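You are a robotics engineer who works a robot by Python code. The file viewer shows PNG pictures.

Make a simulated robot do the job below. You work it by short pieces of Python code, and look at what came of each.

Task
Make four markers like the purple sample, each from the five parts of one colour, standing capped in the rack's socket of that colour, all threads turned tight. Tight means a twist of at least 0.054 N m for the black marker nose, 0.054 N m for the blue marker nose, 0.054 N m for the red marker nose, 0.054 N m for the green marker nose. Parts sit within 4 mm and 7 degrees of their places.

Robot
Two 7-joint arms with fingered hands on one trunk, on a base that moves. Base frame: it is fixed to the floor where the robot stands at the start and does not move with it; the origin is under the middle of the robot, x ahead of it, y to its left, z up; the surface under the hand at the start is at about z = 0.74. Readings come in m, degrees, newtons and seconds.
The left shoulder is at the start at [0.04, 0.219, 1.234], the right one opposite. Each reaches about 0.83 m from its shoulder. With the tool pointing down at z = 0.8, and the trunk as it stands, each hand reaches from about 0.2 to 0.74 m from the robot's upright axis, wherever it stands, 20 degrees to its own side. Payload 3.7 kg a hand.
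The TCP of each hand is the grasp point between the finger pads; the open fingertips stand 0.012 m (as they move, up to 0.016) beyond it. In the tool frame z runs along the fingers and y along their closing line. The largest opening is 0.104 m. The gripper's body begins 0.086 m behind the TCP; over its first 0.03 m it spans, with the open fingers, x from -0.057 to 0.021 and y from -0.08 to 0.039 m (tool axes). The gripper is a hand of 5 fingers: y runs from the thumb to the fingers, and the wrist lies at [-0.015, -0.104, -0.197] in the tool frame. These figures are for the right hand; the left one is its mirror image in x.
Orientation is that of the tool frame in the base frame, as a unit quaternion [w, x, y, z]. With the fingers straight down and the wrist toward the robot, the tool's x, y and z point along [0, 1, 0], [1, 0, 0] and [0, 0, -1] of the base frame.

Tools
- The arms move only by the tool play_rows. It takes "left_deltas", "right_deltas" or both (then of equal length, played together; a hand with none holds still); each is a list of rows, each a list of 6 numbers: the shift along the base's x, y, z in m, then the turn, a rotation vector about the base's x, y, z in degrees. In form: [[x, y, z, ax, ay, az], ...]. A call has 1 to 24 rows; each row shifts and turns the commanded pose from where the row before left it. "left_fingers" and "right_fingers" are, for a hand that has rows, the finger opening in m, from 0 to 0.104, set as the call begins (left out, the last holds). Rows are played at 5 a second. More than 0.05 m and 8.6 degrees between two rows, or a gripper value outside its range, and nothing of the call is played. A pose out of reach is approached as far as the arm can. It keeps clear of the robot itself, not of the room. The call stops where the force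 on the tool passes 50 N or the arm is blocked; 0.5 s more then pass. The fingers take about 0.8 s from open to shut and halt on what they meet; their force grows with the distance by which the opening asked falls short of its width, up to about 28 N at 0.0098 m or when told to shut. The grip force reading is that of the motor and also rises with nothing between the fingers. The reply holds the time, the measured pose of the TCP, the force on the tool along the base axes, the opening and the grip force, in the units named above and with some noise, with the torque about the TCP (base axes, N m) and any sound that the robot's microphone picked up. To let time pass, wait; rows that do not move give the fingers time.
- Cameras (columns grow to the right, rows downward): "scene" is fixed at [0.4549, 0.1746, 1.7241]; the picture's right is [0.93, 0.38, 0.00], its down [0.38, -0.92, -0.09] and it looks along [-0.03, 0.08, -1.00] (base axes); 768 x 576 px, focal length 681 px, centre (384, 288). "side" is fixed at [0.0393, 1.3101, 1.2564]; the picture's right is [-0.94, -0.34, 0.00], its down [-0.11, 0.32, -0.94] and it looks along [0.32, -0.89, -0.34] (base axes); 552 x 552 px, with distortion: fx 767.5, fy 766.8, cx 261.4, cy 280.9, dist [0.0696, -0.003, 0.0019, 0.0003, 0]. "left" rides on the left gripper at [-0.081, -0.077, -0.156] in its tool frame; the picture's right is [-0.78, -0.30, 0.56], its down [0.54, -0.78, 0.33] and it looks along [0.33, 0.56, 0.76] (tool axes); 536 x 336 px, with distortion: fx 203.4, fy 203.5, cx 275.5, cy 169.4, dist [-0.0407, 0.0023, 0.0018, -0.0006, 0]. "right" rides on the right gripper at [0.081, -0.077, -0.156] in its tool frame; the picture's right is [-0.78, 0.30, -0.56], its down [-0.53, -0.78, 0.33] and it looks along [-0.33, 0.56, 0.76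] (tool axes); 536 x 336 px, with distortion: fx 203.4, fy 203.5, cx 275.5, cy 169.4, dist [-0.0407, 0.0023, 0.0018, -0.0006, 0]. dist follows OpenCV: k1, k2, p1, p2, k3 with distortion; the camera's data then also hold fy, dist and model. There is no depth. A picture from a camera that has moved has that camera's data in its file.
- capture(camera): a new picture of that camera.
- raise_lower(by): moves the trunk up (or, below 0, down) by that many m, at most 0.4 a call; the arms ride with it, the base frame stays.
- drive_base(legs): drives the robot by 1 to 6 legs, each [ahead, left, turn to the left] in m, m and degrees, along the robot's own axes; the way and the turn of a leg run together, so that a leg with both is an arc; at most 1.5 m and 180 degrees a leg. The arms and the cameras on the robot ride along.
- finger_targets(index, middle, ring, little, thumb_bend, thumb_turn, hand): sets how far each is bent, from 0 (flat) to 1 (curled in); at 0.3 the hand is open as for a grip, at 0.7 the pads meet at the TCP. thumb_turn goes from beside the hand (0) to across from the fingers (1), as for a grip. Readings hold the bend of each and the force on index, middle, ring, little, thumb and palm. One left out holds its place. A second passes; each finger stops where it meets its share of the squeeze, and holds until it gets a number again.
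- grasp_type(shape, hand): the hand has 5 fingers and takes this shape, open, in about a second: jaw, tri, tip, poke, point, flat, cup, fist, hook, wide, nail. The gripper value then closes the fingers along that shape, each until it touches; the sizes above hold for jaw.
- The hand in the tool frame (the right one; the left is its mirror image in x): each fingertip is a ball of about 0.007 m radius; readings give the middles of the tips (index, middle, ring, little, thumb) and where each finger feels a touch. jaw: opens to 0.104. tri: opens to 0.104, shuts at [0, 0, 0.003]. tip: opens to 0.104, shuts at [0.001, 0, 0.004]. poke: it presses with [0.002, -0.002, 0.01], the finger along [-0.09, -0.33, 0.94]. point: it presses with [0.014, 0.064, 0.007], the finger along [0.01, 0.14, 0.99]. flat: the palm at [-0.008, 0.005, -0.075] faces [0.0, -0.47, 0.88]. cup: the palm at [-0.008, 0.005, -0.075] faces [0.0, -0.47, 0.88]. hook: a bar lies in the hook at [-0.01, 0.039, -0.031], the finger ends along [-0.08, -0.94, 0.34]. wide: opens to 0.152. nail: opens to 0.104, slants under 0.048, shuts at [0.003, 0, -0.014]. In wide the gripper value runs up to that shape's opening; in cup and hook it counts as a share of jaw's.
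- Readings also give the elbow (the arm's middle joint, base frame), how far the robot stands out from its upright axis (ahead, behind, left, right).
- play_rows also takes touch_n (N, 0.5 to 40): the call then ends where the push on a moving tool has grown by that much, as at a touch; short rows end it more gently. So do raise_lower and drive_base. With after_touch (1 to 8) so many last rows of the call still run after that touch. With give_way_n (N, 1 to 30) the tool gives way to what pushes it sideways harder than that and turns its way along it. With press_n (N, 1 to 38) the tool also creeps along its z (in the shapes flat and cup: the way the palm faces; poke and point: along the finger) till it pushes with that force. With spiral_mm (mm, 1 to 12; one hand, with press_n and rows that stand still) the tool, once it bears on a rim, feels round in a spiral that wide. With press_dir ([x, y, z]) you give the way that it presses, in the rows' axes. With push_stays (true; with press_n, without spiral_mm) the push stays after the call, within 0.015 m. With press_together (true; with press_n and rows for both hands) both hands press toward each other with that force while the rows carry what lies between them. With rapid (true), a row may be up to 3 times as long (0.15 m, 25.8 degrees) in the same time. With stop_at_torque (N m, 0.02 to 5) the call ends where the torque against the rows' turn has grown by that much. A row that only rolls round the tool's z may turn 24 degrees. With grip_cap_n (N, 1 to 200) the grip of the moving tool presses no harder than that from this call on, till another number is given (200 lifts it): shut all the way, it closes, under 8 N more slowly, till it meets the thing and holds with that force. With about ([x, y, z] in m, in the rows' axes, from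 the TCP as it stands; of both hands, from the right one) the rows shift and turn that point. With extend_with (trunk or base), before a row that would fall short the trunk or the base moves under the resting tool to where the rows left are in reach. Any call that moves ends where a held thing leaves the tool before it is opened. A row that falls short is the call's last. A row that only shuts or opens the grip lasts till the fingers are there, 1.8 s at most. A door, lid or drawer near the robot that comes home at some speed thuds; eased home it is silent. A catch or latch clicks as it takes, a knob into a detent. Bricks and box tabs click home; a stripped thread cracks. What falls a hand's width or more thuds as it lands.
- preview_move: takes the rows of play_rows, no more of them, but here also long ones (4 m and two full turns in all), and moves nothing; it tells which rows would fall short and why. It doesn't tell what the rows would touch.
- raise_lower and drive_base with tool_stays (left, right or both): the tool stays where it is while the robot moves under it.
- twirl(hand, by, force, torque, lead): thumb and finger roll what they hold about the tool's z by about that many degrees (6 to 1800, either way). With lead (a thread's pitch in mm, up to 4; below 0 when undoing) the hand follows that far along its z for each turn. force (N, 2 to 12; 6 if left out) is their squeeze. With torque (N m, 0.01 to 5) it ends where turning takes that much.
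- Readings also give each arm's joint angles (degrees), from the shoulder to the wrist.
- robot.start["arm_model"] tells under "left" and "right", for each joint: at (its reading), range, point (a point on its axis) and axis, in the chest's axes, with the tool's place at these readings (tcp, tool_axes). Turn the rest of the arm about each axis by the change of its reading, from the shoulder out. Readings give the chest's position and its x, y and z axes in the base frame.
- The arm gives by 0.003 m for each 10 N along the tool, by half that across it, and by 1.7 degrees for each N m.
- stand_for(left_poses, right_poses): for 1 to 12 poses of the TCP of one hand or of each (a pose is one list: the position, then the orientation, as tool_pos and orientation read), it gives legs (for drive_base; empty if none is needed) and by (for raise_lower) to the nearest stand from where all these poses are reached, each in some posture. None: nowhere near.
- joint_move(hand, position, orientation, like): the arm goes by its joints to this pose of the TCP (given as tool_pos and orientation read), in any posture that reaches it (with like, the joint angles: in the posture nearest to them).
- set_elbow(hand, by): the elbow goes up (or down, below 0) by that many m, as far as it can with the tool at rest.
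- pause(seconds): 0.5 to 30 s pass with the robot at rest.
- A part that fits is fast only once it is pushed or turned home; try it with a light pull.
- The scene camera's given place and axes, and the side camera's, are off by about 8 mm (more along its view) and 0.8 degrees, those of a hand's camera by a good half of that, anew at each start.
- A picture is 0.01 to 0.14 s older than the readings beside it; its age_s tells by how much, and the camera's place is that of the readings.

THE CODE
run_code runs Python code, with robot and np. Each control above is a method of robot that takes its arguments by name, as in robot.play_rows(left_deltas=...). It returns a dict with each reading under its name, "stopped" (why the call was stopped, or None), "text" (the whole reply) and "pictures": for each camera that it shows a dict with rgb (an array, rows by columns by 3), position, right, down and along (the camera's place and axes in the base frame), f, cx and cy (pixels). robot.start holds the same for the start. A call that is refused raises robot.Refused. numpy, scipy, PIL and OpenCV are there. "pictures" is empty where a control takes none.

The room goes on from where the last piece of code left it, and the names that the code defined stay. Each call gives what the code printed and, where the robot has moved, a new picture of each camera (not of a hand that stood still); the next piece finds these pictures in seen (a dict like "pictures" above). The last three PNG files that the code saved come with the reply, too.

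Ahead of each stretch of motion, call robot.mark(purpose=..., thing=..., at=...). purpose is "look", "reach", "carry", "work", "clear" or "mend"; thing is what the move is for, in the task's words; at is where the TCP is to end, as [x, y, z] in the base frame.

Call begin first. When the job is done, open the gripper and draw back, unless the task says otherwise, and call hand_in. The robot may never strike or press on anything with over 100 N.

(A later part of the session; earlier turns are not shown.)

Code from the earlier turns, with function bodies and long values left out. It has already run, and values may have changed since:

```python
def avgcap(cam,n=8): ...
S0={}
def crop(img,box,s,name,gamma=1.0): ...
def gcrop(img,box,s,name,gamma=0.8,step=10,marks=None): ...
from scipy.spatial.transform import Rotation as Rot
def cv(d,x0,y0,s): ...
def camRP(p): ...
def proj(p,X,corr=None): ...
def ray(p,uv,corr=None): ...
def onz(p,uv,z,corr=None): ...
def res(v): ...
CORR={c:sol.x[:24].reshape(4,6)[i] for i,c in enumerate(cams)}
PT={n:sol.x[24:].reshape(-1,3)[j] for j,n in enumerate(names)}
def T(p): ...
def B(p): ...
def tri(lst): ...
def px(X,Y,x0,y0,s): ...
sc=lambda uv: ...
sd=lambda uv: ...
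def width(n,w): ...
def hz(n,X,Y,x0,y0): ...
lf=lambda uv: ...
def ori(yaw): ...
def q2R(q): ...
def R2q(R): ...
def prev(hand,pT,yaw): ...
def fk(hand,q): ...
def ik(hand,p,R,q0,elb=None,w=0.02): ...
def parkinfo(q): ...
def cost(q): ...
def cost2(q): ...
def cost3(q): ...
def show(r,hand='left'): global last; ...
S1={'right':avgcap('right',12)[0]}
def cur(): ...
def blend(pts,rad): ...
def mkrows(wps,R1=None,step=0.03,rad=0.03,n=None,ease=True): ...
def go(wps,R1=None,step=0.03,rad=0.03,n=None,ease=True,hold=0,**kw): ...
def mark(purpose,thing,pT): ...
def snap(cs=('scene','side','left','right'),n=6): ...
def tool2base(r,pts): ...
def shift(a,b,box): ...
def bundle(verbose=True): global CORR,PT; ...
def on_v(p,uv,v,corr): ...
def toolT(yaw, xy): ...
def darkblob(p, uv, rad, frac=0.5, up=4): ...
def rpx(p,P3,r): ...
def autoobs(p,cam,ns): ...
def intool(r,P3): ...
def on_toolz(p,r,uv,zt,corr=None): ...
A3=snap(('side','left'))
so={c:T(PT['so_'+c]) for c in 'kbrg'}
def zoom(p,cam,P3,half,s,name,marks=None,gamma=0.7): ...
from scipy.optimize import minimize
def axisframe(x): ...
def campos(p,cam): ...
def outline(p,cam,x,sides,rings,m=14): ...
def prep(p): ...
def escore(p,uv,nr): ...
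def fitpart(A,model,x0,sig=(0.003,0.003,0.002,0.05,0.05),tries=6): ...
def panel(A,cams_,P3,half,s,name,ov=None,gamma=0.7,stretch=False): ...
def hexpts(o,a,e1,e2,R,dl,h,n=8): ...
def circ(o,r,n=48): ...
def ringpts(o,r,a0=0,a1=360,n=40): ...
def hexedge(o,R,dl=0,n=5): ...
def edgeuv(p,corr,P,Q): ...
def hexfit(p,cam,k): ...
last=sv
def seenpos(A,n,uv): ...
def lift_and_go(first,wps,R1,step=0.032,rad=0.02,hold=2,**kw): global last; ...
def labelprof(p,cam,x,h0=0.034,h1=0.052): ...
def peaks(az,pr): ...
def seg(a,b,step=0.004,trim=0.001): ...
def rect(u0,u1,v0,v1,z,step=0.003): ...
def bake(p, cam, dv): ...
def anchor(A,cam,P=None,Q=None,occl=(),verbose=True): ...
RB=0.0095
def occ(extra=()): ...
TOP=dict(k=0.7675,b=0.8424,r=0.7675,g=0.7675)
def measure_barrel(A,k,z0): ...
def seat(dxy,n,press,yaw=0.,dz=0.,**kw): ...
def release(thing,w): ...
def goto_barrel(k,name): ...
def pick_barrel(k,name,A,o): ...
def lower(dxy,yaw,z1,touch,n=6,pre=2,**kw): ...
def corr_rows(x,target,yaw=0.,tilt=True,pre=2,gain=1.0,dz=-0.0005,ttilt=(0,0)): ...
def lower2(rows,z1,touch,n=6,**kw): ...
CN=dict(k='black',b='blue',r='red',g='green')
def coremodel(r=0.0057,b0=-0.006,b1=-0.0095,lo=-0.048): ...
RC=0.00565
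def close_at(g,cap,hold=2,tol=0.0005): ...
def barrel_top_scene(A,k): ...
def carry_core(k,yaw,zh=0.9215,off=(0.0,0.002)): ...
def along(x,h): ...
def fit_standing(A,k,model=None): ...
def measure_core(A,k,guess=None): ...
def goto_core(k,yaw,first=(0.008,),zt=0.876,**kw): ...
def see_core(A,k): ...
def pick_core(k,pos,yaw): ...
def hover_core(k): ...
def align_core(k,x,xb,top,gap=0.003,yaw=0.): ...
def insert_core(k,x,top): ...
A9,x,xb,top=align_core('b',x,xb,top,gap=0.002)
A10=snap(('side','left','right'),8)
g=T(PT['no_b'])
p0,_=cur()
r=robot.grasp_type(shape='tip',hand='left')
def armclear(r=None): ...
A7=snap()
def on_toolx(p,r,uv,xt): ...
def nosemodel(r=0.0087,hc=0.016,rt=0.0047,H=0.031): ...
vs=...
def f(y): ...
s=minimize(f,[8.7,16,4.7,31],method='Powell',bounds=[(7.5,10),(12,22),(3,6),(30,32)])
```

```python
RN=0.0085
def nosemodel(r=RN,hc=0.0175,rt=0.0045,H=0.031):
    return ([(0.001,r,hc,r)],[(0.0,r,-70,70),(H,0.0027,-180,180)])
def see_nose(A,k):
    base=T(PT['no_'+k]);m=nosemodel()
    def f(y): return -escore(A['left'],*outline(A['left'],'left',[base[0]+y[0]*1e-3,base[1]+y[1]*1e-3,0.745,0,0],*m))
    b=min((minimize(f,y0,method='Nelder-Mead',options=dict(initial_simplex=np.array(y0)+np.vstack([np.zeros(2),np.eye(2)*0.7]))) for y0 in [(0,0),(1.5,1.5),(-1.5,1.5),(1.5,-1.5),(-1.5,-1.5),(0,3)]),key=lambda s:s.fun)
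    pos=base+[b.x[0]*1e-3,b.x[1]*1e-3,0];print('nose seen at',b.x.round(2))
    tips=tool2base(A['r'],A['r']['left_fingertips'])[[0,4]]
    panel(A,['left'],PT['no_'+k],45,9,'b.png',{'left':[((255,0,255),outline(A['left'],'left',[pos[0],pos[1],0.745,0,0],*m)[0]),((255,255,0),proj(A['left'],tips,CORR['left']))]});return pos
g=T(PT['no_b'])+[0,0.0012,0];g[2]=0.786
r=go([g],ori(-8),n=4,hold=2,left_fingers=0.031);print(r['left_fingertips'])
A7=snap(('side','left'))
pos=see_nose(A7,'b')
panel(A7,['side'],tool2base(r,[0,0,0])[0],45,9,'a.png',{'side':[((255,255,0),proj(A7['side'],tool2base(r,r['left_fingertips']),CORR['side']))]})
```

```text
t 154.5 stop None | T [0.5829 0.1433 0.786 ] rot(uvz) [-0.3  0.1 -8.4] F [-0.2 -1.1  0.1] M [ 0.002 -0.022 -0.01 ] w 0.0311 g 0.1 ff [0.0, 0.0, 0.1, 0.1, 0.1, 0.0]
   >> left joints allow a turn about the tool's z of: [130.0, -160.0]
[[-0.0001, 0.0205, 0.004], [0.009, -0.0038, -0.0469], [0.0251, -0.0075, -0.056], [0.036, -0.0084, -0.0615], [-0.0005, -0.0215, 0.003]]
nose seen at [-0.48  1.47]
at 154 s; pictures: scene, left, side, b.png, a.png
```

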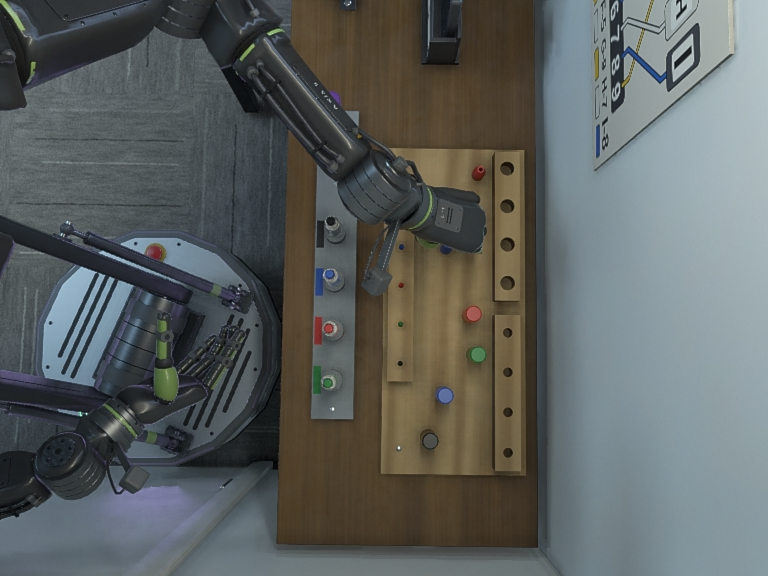

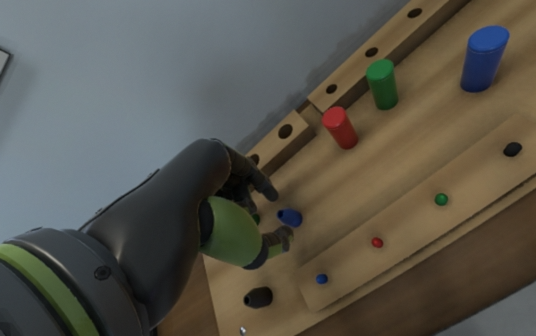

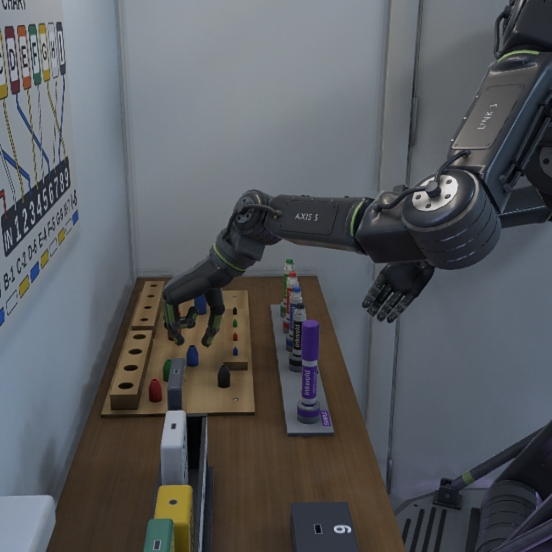

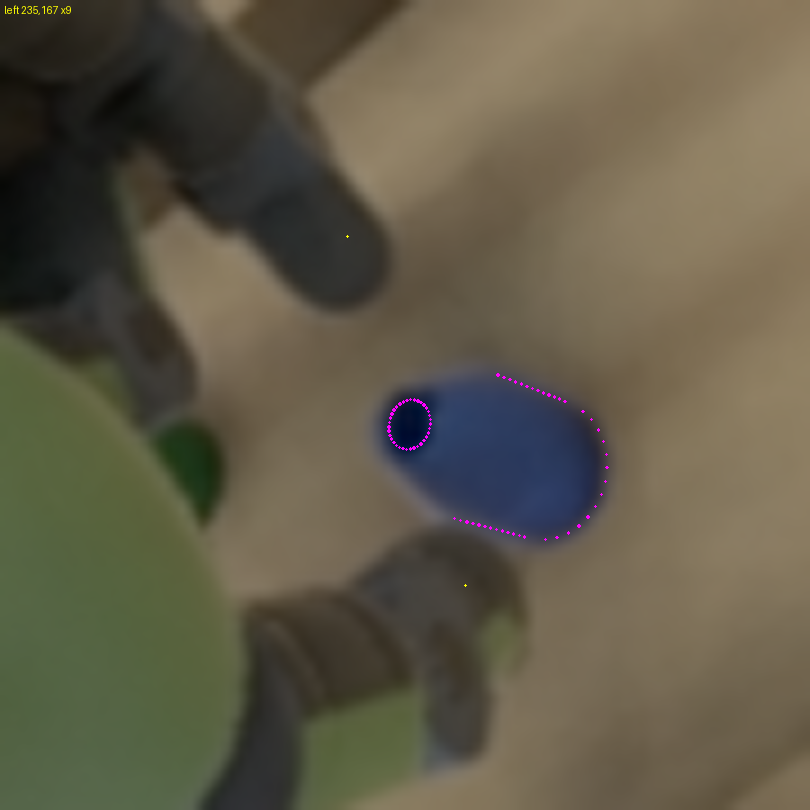

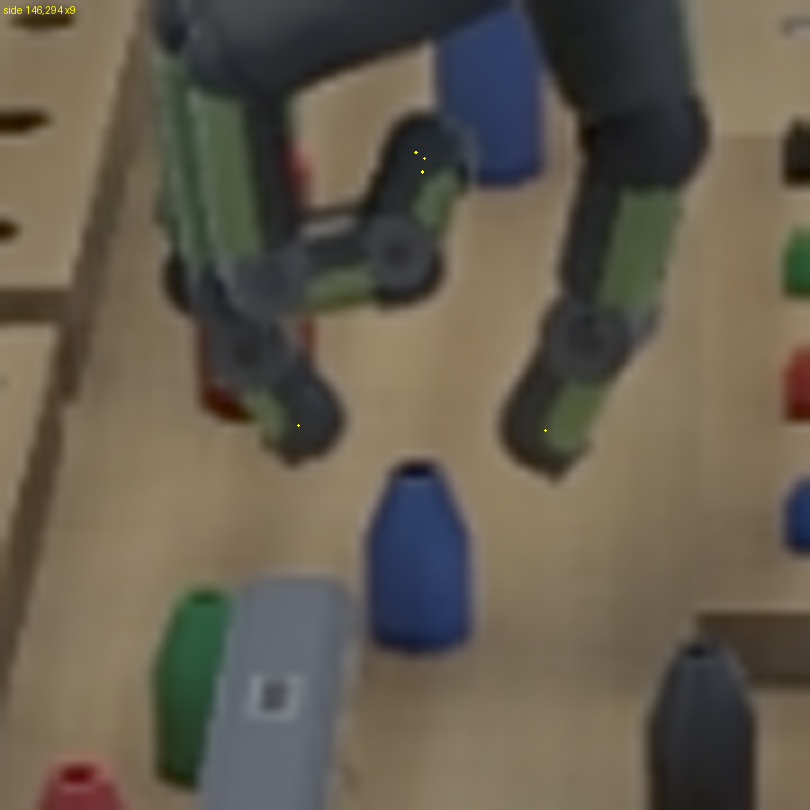

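```python
ti=on_toolz(A7['left'],A7['r'],px(335,255,235,167,9),0.004);tt=on_toolz(A7['left'],A7['r'],px(457,596,235,167,9),0.003);print(ti,tt)
PINCH=np.array([0.001,-0.0008])
g=pos-toolT(-8,PINCH);g[2]=0.760
r=go([g],ori(-8),n=4);print(g)
r=close_at(g,7,hold=5)
A8=snap(('side','left'))
panel(A8,['side','left'],PT['no_b']-[0,0,0.012],30,9,'a.png')
```

```text
[0.0022 0.0193 0.004 ] [ 0.0008 -0.0221  0.003 ]
t 155.8 stop None | T [0.5829 0.1472 0.7596] rot(uvz) [ 0.  -0.4 -7.8] F [ 0.3  0.3 -0.5] M [-0.054 -0.     0.   ] w 0.03 g 0.0 ff [0.0, 0.0, 0.0, 0.0, 0.0, 0.0]
   >> left joints allow a turn about the tool's z of: [40.0, -140.0]
[0.5836 0.1453 0.76  ]
t 157.5 stop None | T [0.5857 0.1445 0.7605] rot(uvz) [ 0.1 -0.3 -7.8] F [-0.8 -0.3 -0.2] M [ 0.    0.   -0.03] w 0.0154 g 6.8 ff [6.1, 0.0, 0.1, 0.1, 6.2, 0.0]
   >> left joints allow a turn about the tool's z of: [40.0, -140.0]
[[-0.0001, 0.016, 0.0042], [0.0086, -0.0024, -0.0525], [0.0252, -0.0062, -0.0616], [0.0363, -0.0081, -0.0667], [0.0003, -0.0119, 0.003]]
at 158 s; pictures: scene, left, side, a.png
```

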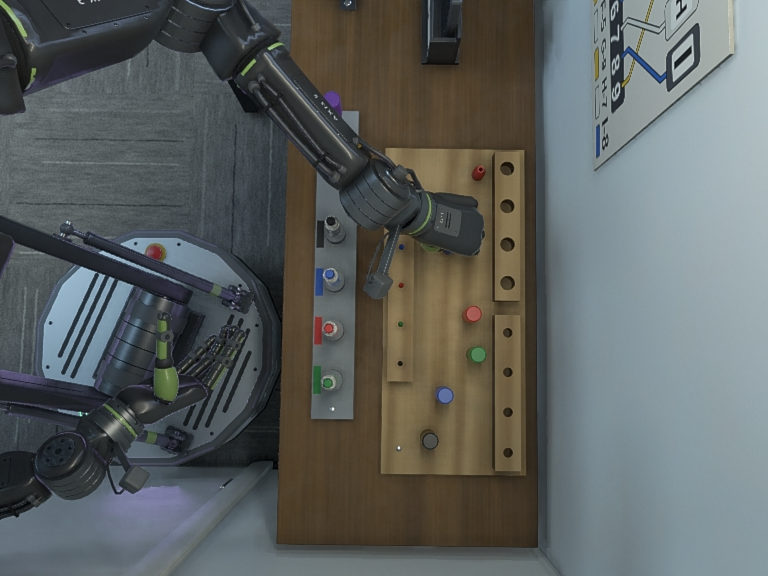

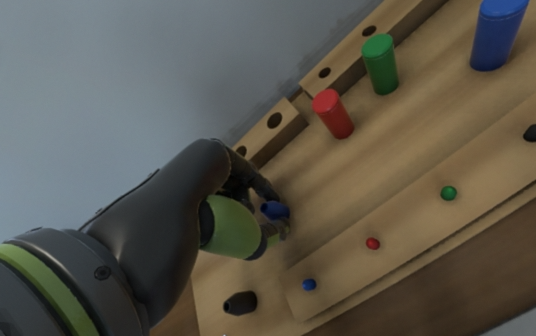

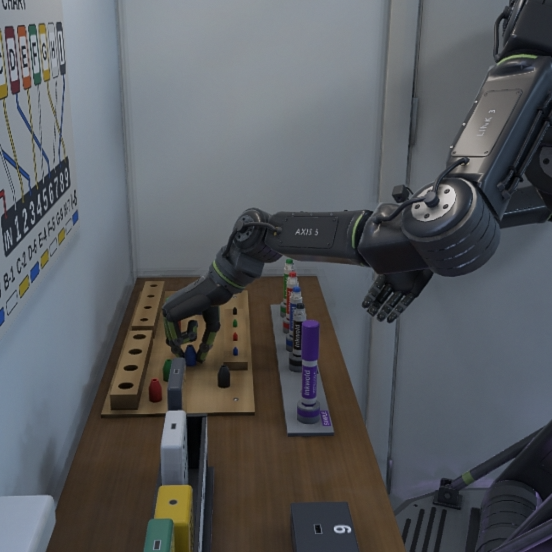

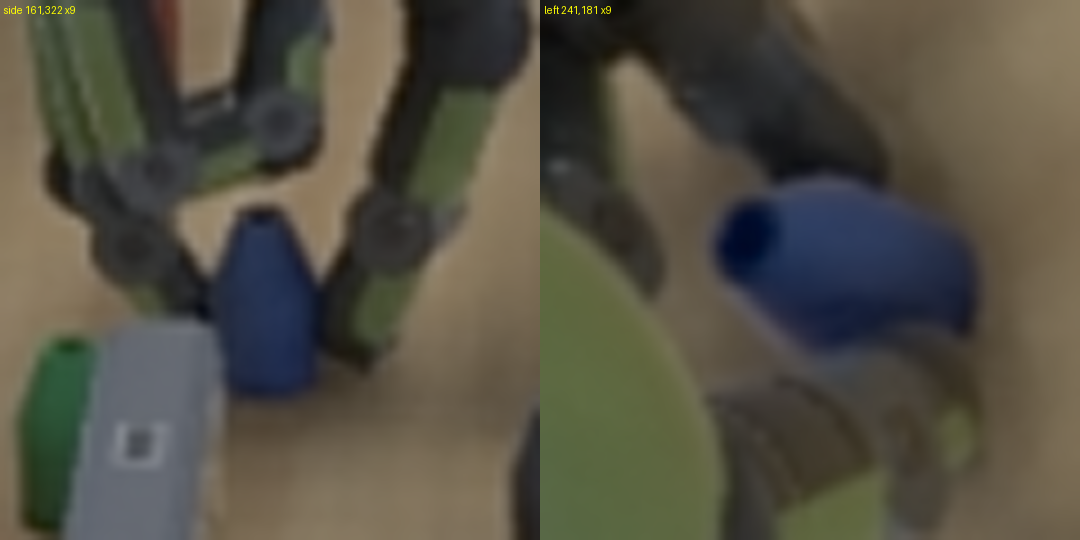

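```python
HN=0.031
MN={'side':([(0.001,RN,0.006,RN),(0.019,RN-0.0005,0.030,0.0048)],[(0.0,RN,-60,60),(HN,0.0045,110,250)]),
    'right':([(0.001,RN,0.005,RN),(0.021,0.0075,0.030,0.0048)],[(0.0,RN,-70,70)]),
    'left':([(0.020,0.0078,0.030,0.0048)],[(0.0,RN,-50,50),(HN,0.0027,-180,180),(HN,0.0045,110,250)])}
MBC={'side':([(0.070,RB,0.084,RB),(0.086,0.0072,0.093,0.0072)],[(0.077,RB,-60,60),(0.0945,RC,-60,60)]),
    'right':([(0.032,RB,0.084,RB),(0.095,RC,0.099,RC)],[(0.023,RB,-60,60),(0.031,RB,-60,60),(0.077,RB,-60,60),(0.0945,RC,-60,60)]),
    'left':([(0.031,RB,0.075,RB)],[(0.031,RB,-60,60),(0.077,RB,-60,60)])}
def carry_nose(k,yaw,zh=0.871,tilt=(0,0)):
    p0,_=cur();R1=Rot.from_rotvec(B([np.radians(tilt[0]),np.radians(tilt[1]),0]))*ori(yaw)
    tg=np.array([so[k][0],so[k][1]+0.0008,zh])-toolT(yaw,(0.001,0.001))
    mark('carry',CN[k]+' marker nose',[tg[0],tg[1],0.852])
    dirv=(p0-tg)*[1,1,0];dirv/=np.linalg.norm(dirv)
    r=lift_and_go([0.008,0.014],[p0+[0,0,0.07],tg+dirv*0.07+[0,0,0.014],tg+dirv*0.012+[0,0,0.014],tg],R1,rad=0.03);print(r['left_fingertips'],r['left_joint angles'])
def hover_nose(k,hb=0.0155):
    A=snap(('side','left','right'),10)
    for c in('left','right'): anchor(A,c,occl=occ())
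    xb=fit_standing(A,k,MBC);top=along(xb,0.094);p0=T(A['r']['left_tool_pos'])
    best=None
    for tu,tv in[(0,0),(0.06,0),(-0.06,0),(0,0.06),(0,-0.06)]:
        x0=np.array([p0[0]+0.001-tu*0.011,p0[1]-tv*0.011,p0[2]-hb,tu,tv])
        xx=fitpart(A,MN,x0,sig=(0.003,0.003,0.002,0.08,0.08),tries=2);sc_=sum(escore(A[c],*outline(A[c],c,xx,*MN[c])) for c in MN)
        if best is None or sc_>best[0]: best=(sc_,xx)
    x=best[1];print('nose bottom - neck top mm',((x[:3]-top)*1000).round(2),'tilt',np.degrees(x[3:]).round(2),'in tool',intool(A['r'],B(along(x,0.011)))*1000)
    ov={c:[((255,0,255),outline(A[c],c,x,*MN[c])[0]),((255,255,0),outline(A[c],c,xb,*MBC[c])[0])] for c in MN}
    panel(A,['side','left','right'],B(0.5*(top+along(x,0.015))),27,10,'a.png',ov);return A,x,xb,top
carry_nose('b',-8)
A9,x,xb,top=hover_nose('b')
```

```text
t 160.4 stop None | T [0.4212 0.0911 0.872 ] rot(uvz) [-0.2  0.  -7.8] F [ 0.  -0.8  0.2] M [0.026 0.011 0.03 ] w 0.0154 g 7.0 ff [6.2, 0.0, 0.0, 0.1, 6.0, 0.0]
   >> left joints allow a turn about the tool's z of: [260.0, -30.0]
[[-0.0001, 0.016, 0.0042], [0.0089, -0.0018, -0.0591], [0.0251, -0.005, -0.0646], [0.037, -0.0062, -0.0713], [0.0003, -0.0119, 0.003]] [7.3, 52.9, -37.7, 135.4, 10.6, -85.9, 69.2]
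anchor left 569 d mm [-0.53 -1.19 -0.38] deg [-0.06  0.04 -0.08]
anchor right 589 d mm [ 0.14 -0.76  0.31] deg [-0.03 -0.   -0.03]
barrel foot [ 0.12 -0.08  0.91] top [-0.23  0.26  0.8 ] tilt [-0.21  0.2 ]
nose bottom - neck top mm [-0.61 -0.58 14.38] tilt [ 0.16 -1.58] in tool [1.16   0.9443 3.4157]
at 160 s; pictures: scene, left, side, a.png
```

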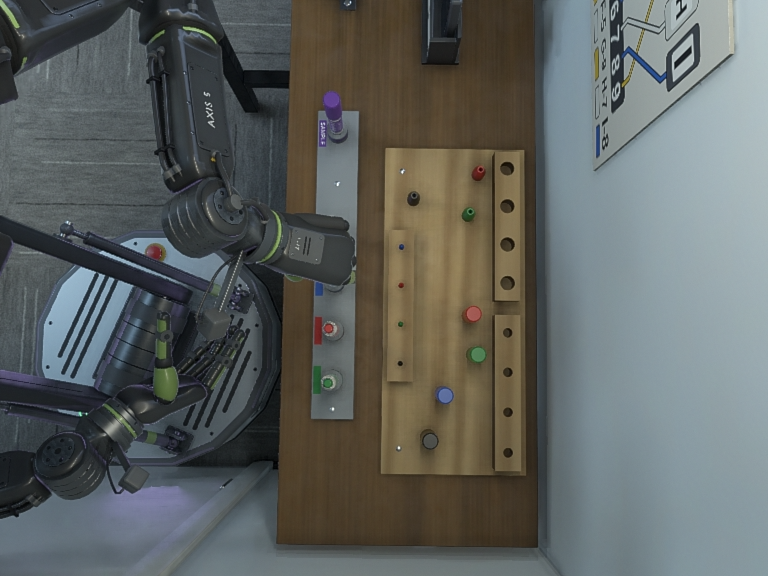

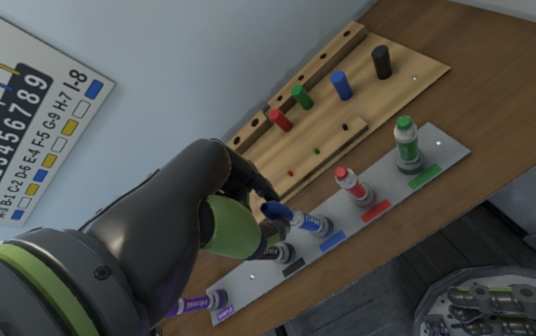

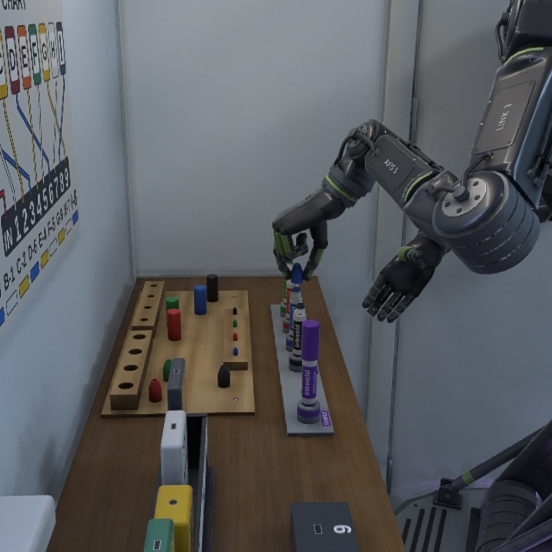

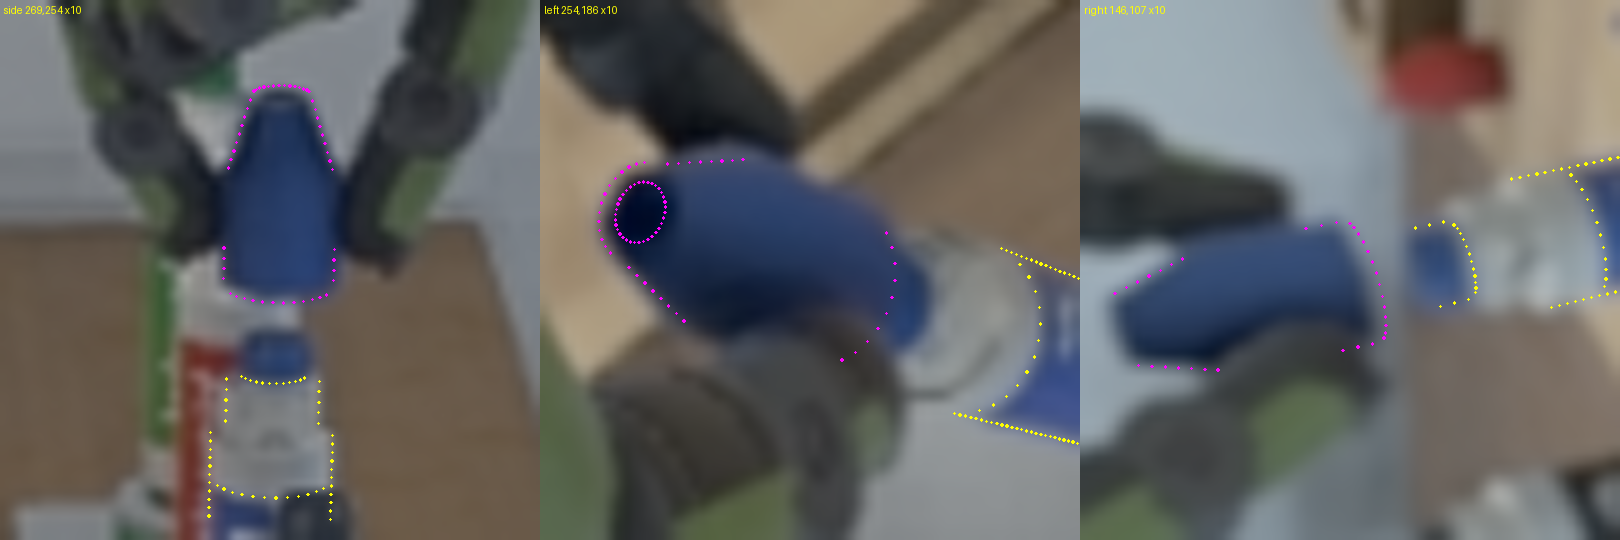

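```python
rows=corr_rows(x,top,gain=0.8,ttilt=xb[3:]*0.5)
r=lower2(rows,0.845,3,n=8)
A9,x,xb,top=hover_nose('b')
```

```text
t 163.0 stop stopped in row 10 (left hand): the force on the tool changed by as much as was asked; the commanded pose now lies on the row's line, as far along as the tool got | T [0.422  0.0939 0.8515] rot(uvz) [-2.  -0.1 -7.8] F [0.1 0.4 1.3] M [-0.03  -0.021  0.01 ] w 0.0154 g 7.3 ff [6.3, 0.0, 0.0, 0.1, 6.2, 0.0]
   >> left joints allow a turn about the tool's z of: [260.0, -40.0]
   >> stopped in row 10 (left hand): the force on the tool changed by as much as was asked; the commanded pose now lies on the row's line, as far along as the tool got
[[-0.0001, 0.016, 0.0042], [0.0089, -0.0018, -0.0591], [0.0251, -0.005, -0.0646], [0.037, -0.0062, -0.0713], [0.0003, -0.0119, 0.003]]
anchor left 532 d mm [-0.82 -1.08  0.2 ] deg [-0.09  0.03 -0.02]
anchor right 589 d mm [ 0.11 -0.8   0.35] deg [-0.02 -0.   -0.03]
barrel foot [0.09 0.29 0.58] top [-0.08  1.29  0.47] tilt [-0.1   0.61]
nose bottom - neck top mm [ 0.86 -0.34 -5.41] tilt [-1.49  1.21] in tool [0.332  1.5679 3.0352]
at 163 s; pictures: scene, left, side, a.png
```

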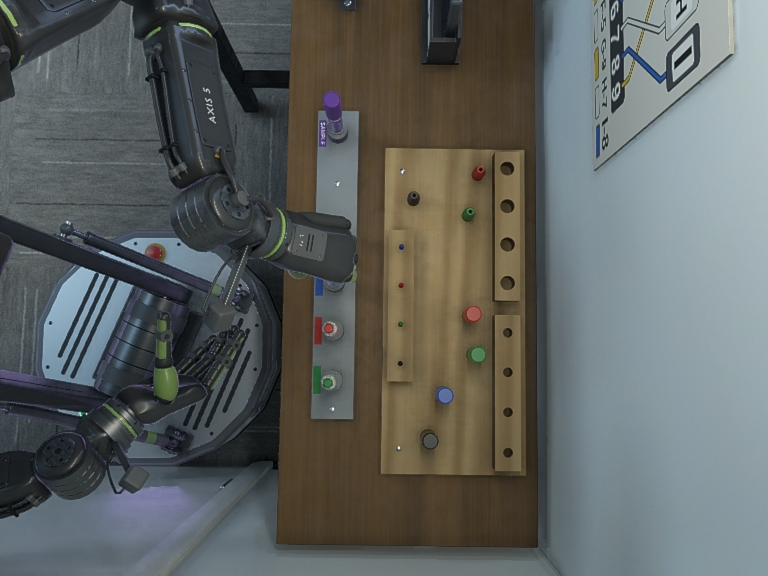

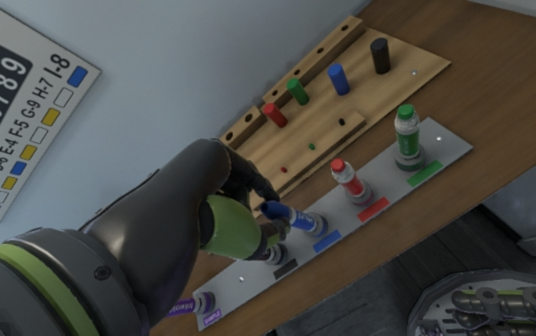

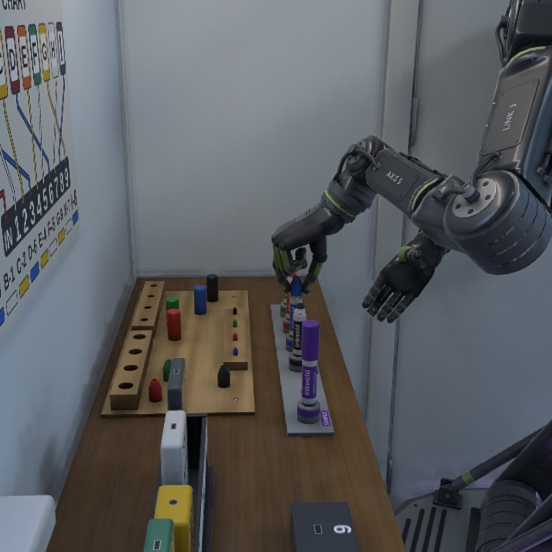

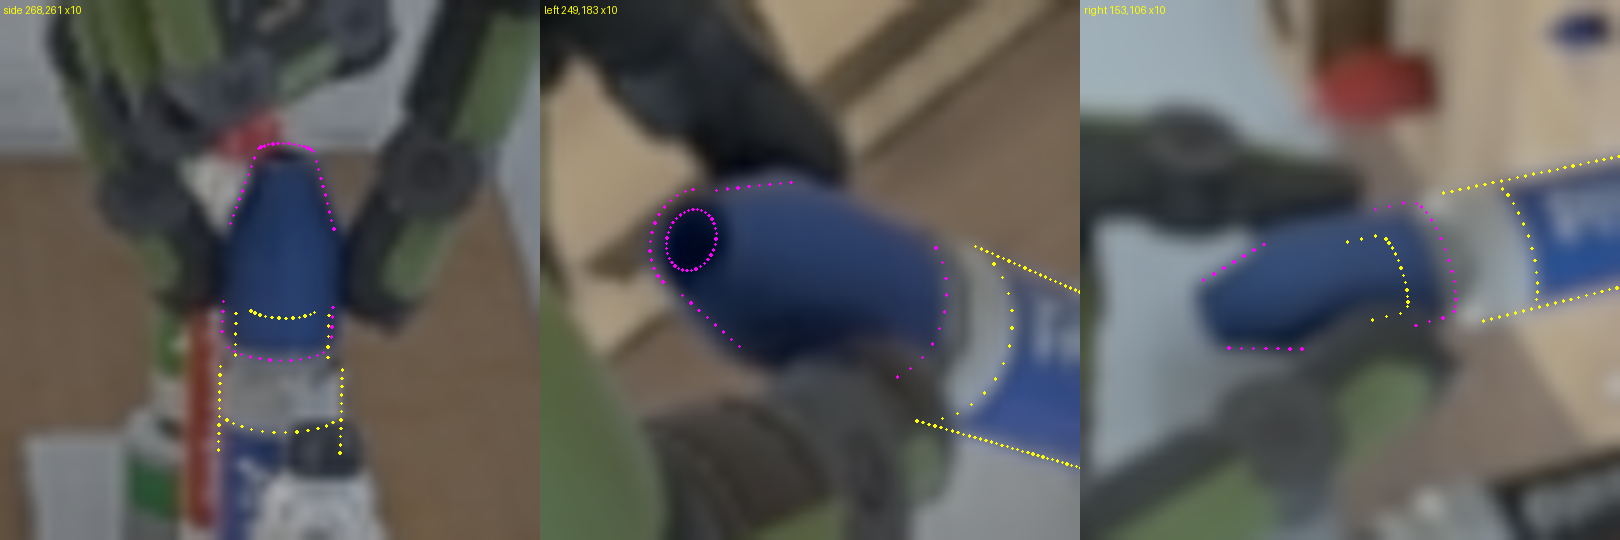

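```python
p0,_=cur();mark('work','blue marker nose',p0-[0,0,0.0035])
r=robot.twirl(hand='left',by=360,force=7,torque=0.075,lead=2.0);show(r);print(r['left_fingertips'],{k:v for k,v in r.items() if k not in robot.start})
A9,x,xb,top=hover_nose('b')
```

```text
t 181.5 stop None | T [0.4212 0.0941 0.8499] rot(uvz) [-2.  -0.1 -7.8] F [0.3 0.1 0.2] M [ 0.028 -0.011 -0.01 ] w 0.0262 g 0.0 ff [0.0, 0.1, 0.0, 0.0, 0.1, 0.1]
   >> fingers rolled: 358.0
   >> strokes: 9
[[-0.0022, 0.0195, 0.0035], [0.0075, -0.0034, -0.051], [0.0246, -0.0064, -0.0589], [0.0353, -0.007, -0.0654], [0.0016, -0.0169, 0.003]] {'fingers rolled': 358.0, 'strokes': 9}
anchor left 531 d mm [-0.58 -0.9  -1.03] deg [-0.04  0.07 -0.1 ]
anchor right 589 d mm [ 0.06 -0.87  0.32] deg [-0.02 -0.01 -0.03]
barrel foot [0.38 0.44 0.57] top [0.02 0.21 0.47] tilt [-0.22 -0.14]
nose bottom - neck top mm [-0.44 -1.41 -7.24] tilt [0.47 3.13] in tool [-1.6322  1.7904  3.3567]
at 182 s; pictures: scene, left, side, a.png
```

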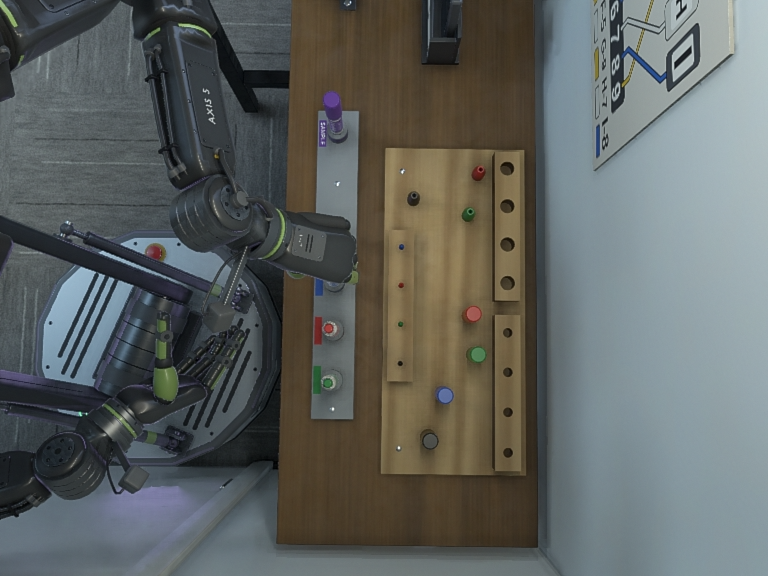

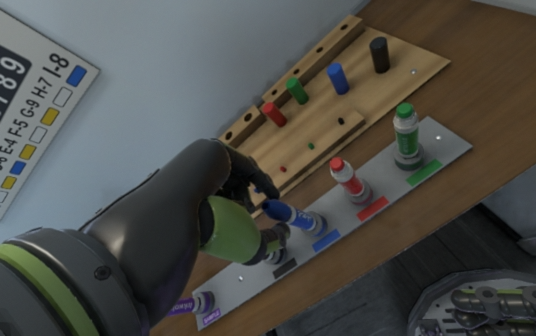

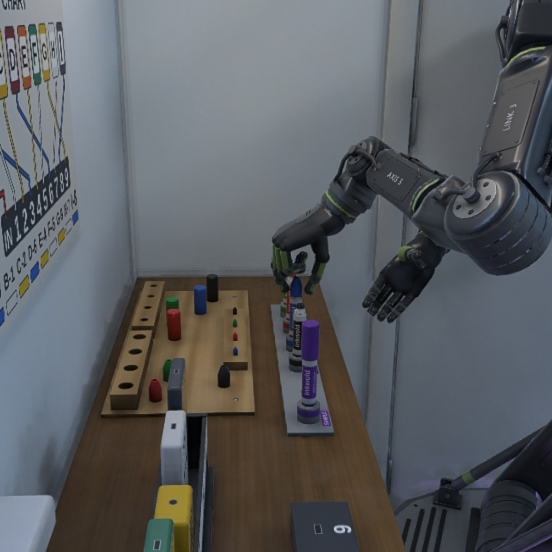

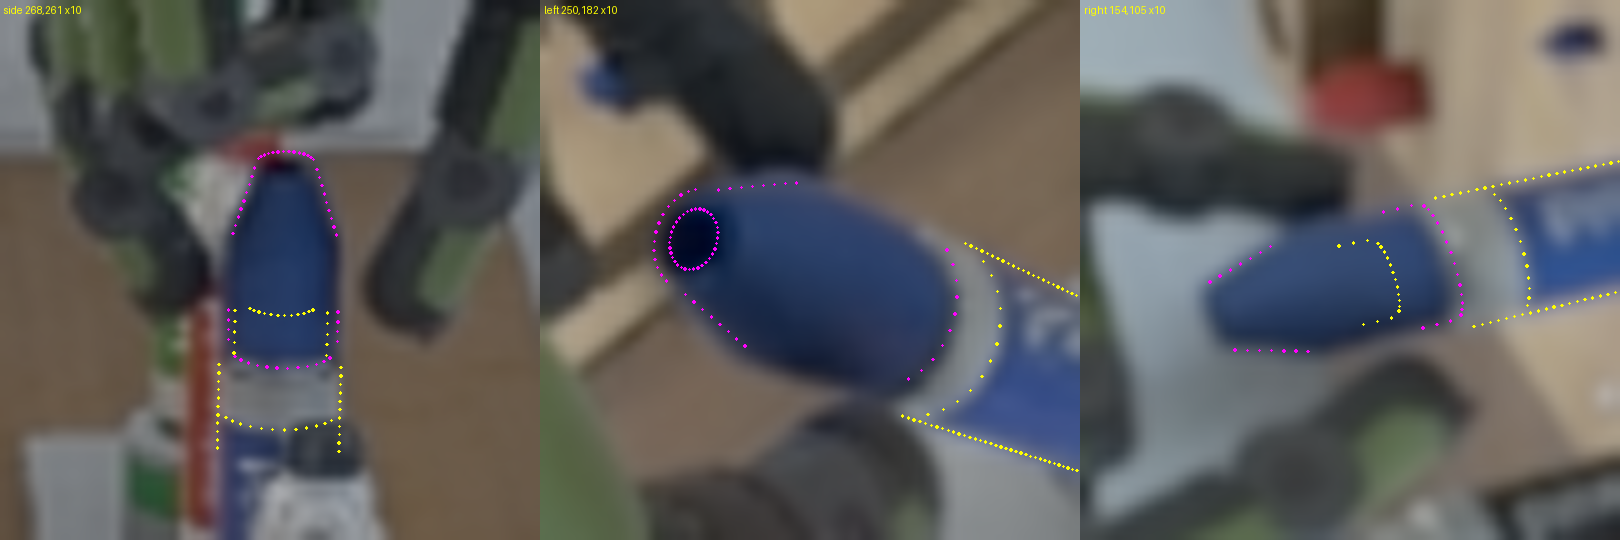

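```python
r=robot.twirl(hand='left',by=720,force=7,torque=0.075,lead=1.5);show(r);print(r['left_fingertips'],{k:v for k,v in r.items() if k not in robot.start})
A9,x,xb,top=hover_nose('b')
```

```text
t 246.7 stop None | T [0.4213 0.0937 0.8529] rot(uvz) [ -1.2  -1.3 -83.5] F [-0.9  0.6 -0.2] M [ 0.015 -0.017  0.03 ] w 0.0225 g 0.1 ff [0.0, 0.0, 0.0, 0.0, 0.0, 0.0]
   >> fingers rolled: 720.0
   >> strokes: 19
[[-0.0005, 0.0198, 0.0041], [0.009, -0.0043, -0.0469], [0.0242, -0.0067, -0.0559], [0.0376, -0.0078, -0.062], [0.0001, -0.0205, 0.0027]] {'left_mean force': [-0.11, -0.11, 0.06], 'right_mean force': [-0.04, 0.06, 0.18], 'fingers rolled': 720.0, 'strokes': 19}
anchor left 506 d mm [-0.21 -1.88 -0.35] deg [-0.07  0.02 -0.08]
anchor right 588 d mm [ 0.52 -0.07  0.44] deg [ 0.03  0.01 -0.06]
barrel foot [ 0.25 -0.04  0.55] top [-0.11  0.61  0.45] tilt [-0.22  0.4 ]
nose bottom - neck top mm [-0.27 -0.43 -9.05] tilt [-0.11  1.63] in tool [1.3987 0.3695 8.1208]
at 247 s; pictures: scene, right, left, side, a.png
```

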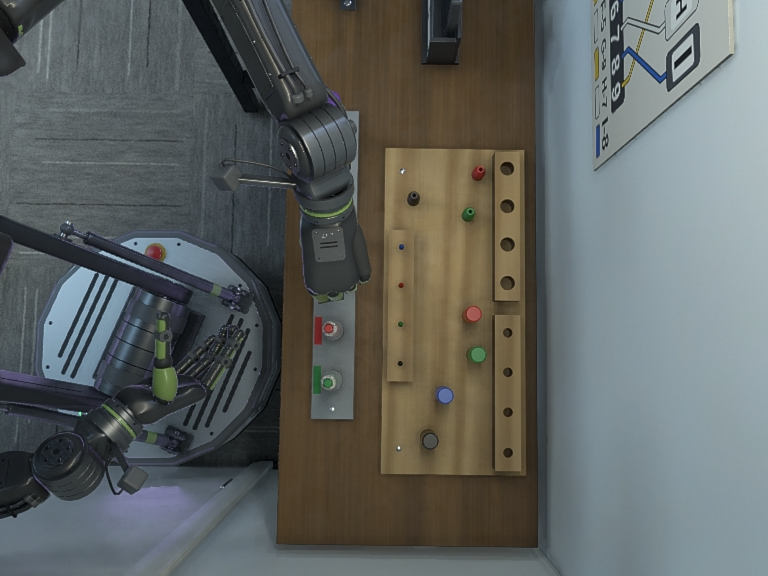

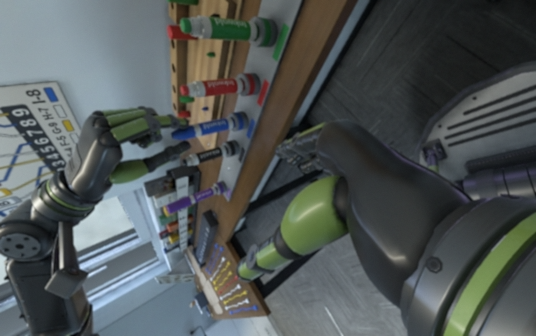

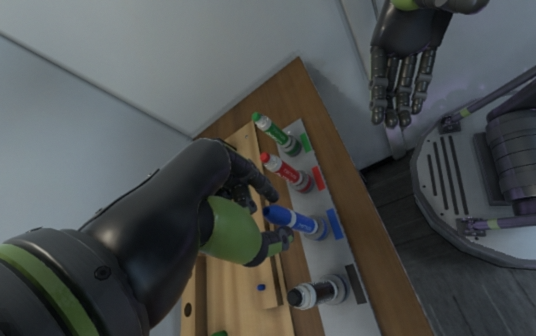

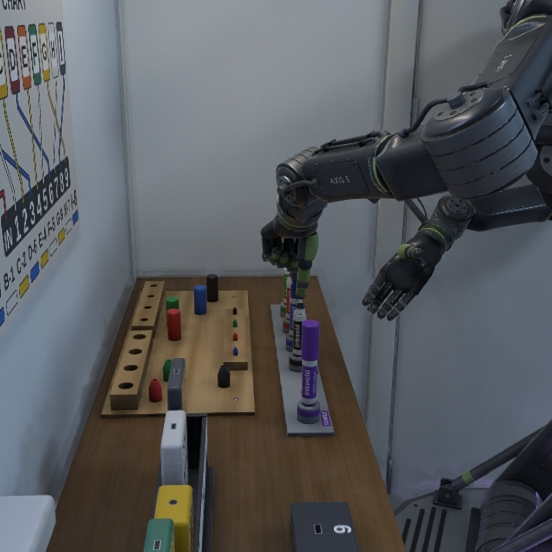

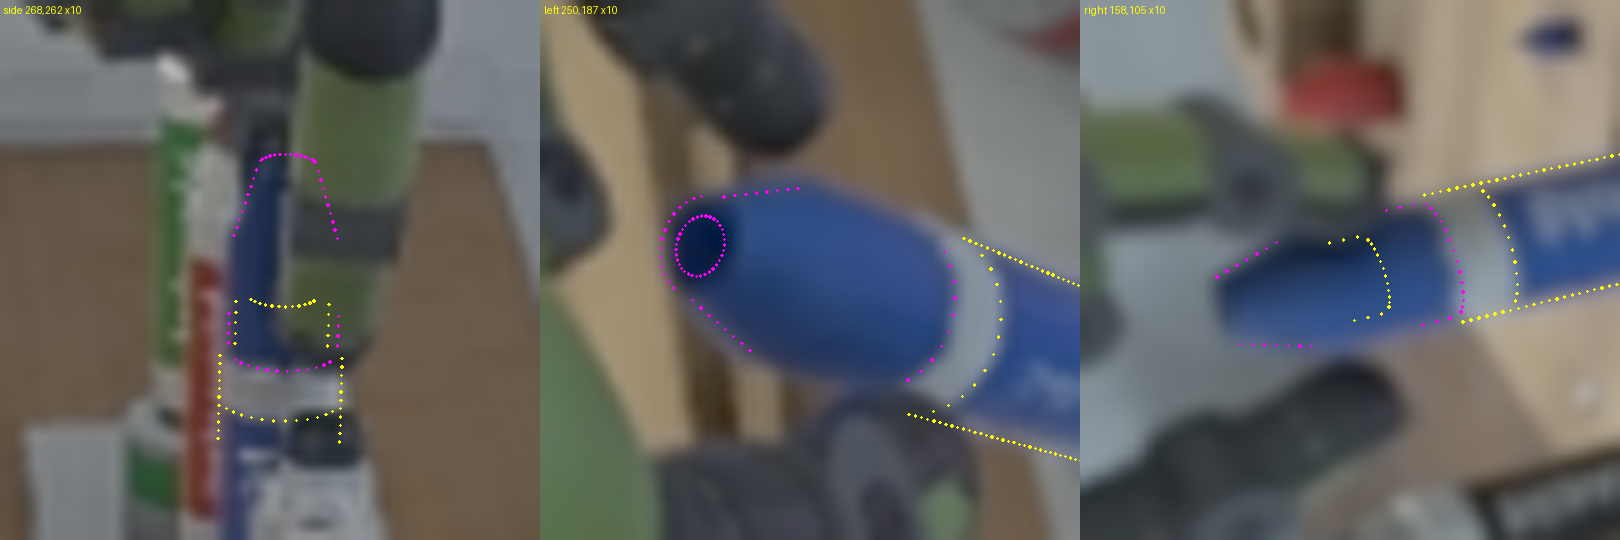

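```python
print(r['text'])
print(robot.preview_move(left_deltas=[[0,0,-0.004,0,0,-40]])['text'][:200])
for c in('right','side'): print(c,peaks(*labelprof(A9[c],c,xb)))
panel(A9,['right'],B([*so['b'][:2],0.815]),60,8,'a.png')
```

```text
clock: 246.7
left_tool_pos: [0.3572, 0.2422, 0.8529]
left_orientation: [0.014, 0.97, 0.243, 0.003]
left_contact_force: [-1.0, 0.2, -0.2]
left_mean force: [-0.11, -0.11, 0.06]
left_wrist_torque: [0.02, -0.01, 0.03]
left_gripper_width: 0.0225
left_gripper_force: 0.1
left_shape: tip
left_bend: [0.59, 0.93, 0.95, 0.96, 0.61, 1.0]
left_finger forces: [0.0, 0.0, 0.0, 0.0, 0.0, 0.0]
left_fingertips: [[-0.0005, 0.0198, 0.0041], [0.009, -0.0043, -0.0469], [0.0242, -0.0067, -0.0559], [0.0376, -0.0078, -0.062], [0.0001, -0.0205, 0.0027]]
left_joint angles: [20.5, 71.0, -48.2, 115.7, 82.2, -40.5, -32.9]
left_elbow: [0.0962, 0.5149, 1.1321]
right_tool_pos: [0.2321, 0.1142, 0.8377]
right_orientation: [0.701, -0.636, -0.239, -0.218]
right_contact_force: [0.1, 0.7, -1.6]
right_mean force: [-0.04, 0.06, 0.18]
right_wrist_torque: [0.03, -0.02, -0.02]
right_gripper_width: 0.1034
right_gripper_force: 0.1
right_shape: jaw
right_bend: [0.3, 0.3, 0.3, 0.3, 0.3, 0.97]
right_finger forces: [0.1, 0.1, 0.0, 0.1, 0.0, 0.0]
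right_fingertips: [[0.0057, 0.0579, 0.003], [-0.0107, 0.0585, 0.0042], [-0.0275, 0.0584, -0.0001], [-0.0425, 0.0569, -0.0184], [0.0003, -0.0589, 0.0016]]
right_joint angles: [-21.8, 11.3, -35.9, 109.6, 50.1, -36.6, 75.5]
right_elbow: [-0.0605, -0.268, 0.9407]
trunk travel left (down, up): [-0.472, -0.001]
robot x, y, heading: [0.0008, 0.0026, -0.3]
stands out: [0.422, 0.287, 0.59, 0.336]
chest position: [0.0004, 0.0006, 1.2355]
chest axes: [[1.0, 0.0, -0.0002], [0.0, 1.0, -0.0015], [0.0002, 0.0015, 1.0]]
fingers rolled: 720.0
strokes: 19
every row is in reach
left fingertips at the last pose, as now bent (base frame): [[0.352, 0.223, 0.845], [0.366, 0.246, 0.895], [0.383, 0.245, 0.904], [0.395, 0.244, 0.91], [0.361, 0.263, 0.844]]
right [(-111.2, 34)]
side [(61.9, 26), (102.9, 29), (112.8, 27)]
at 247 s; pictures: scene, side, a.png
```

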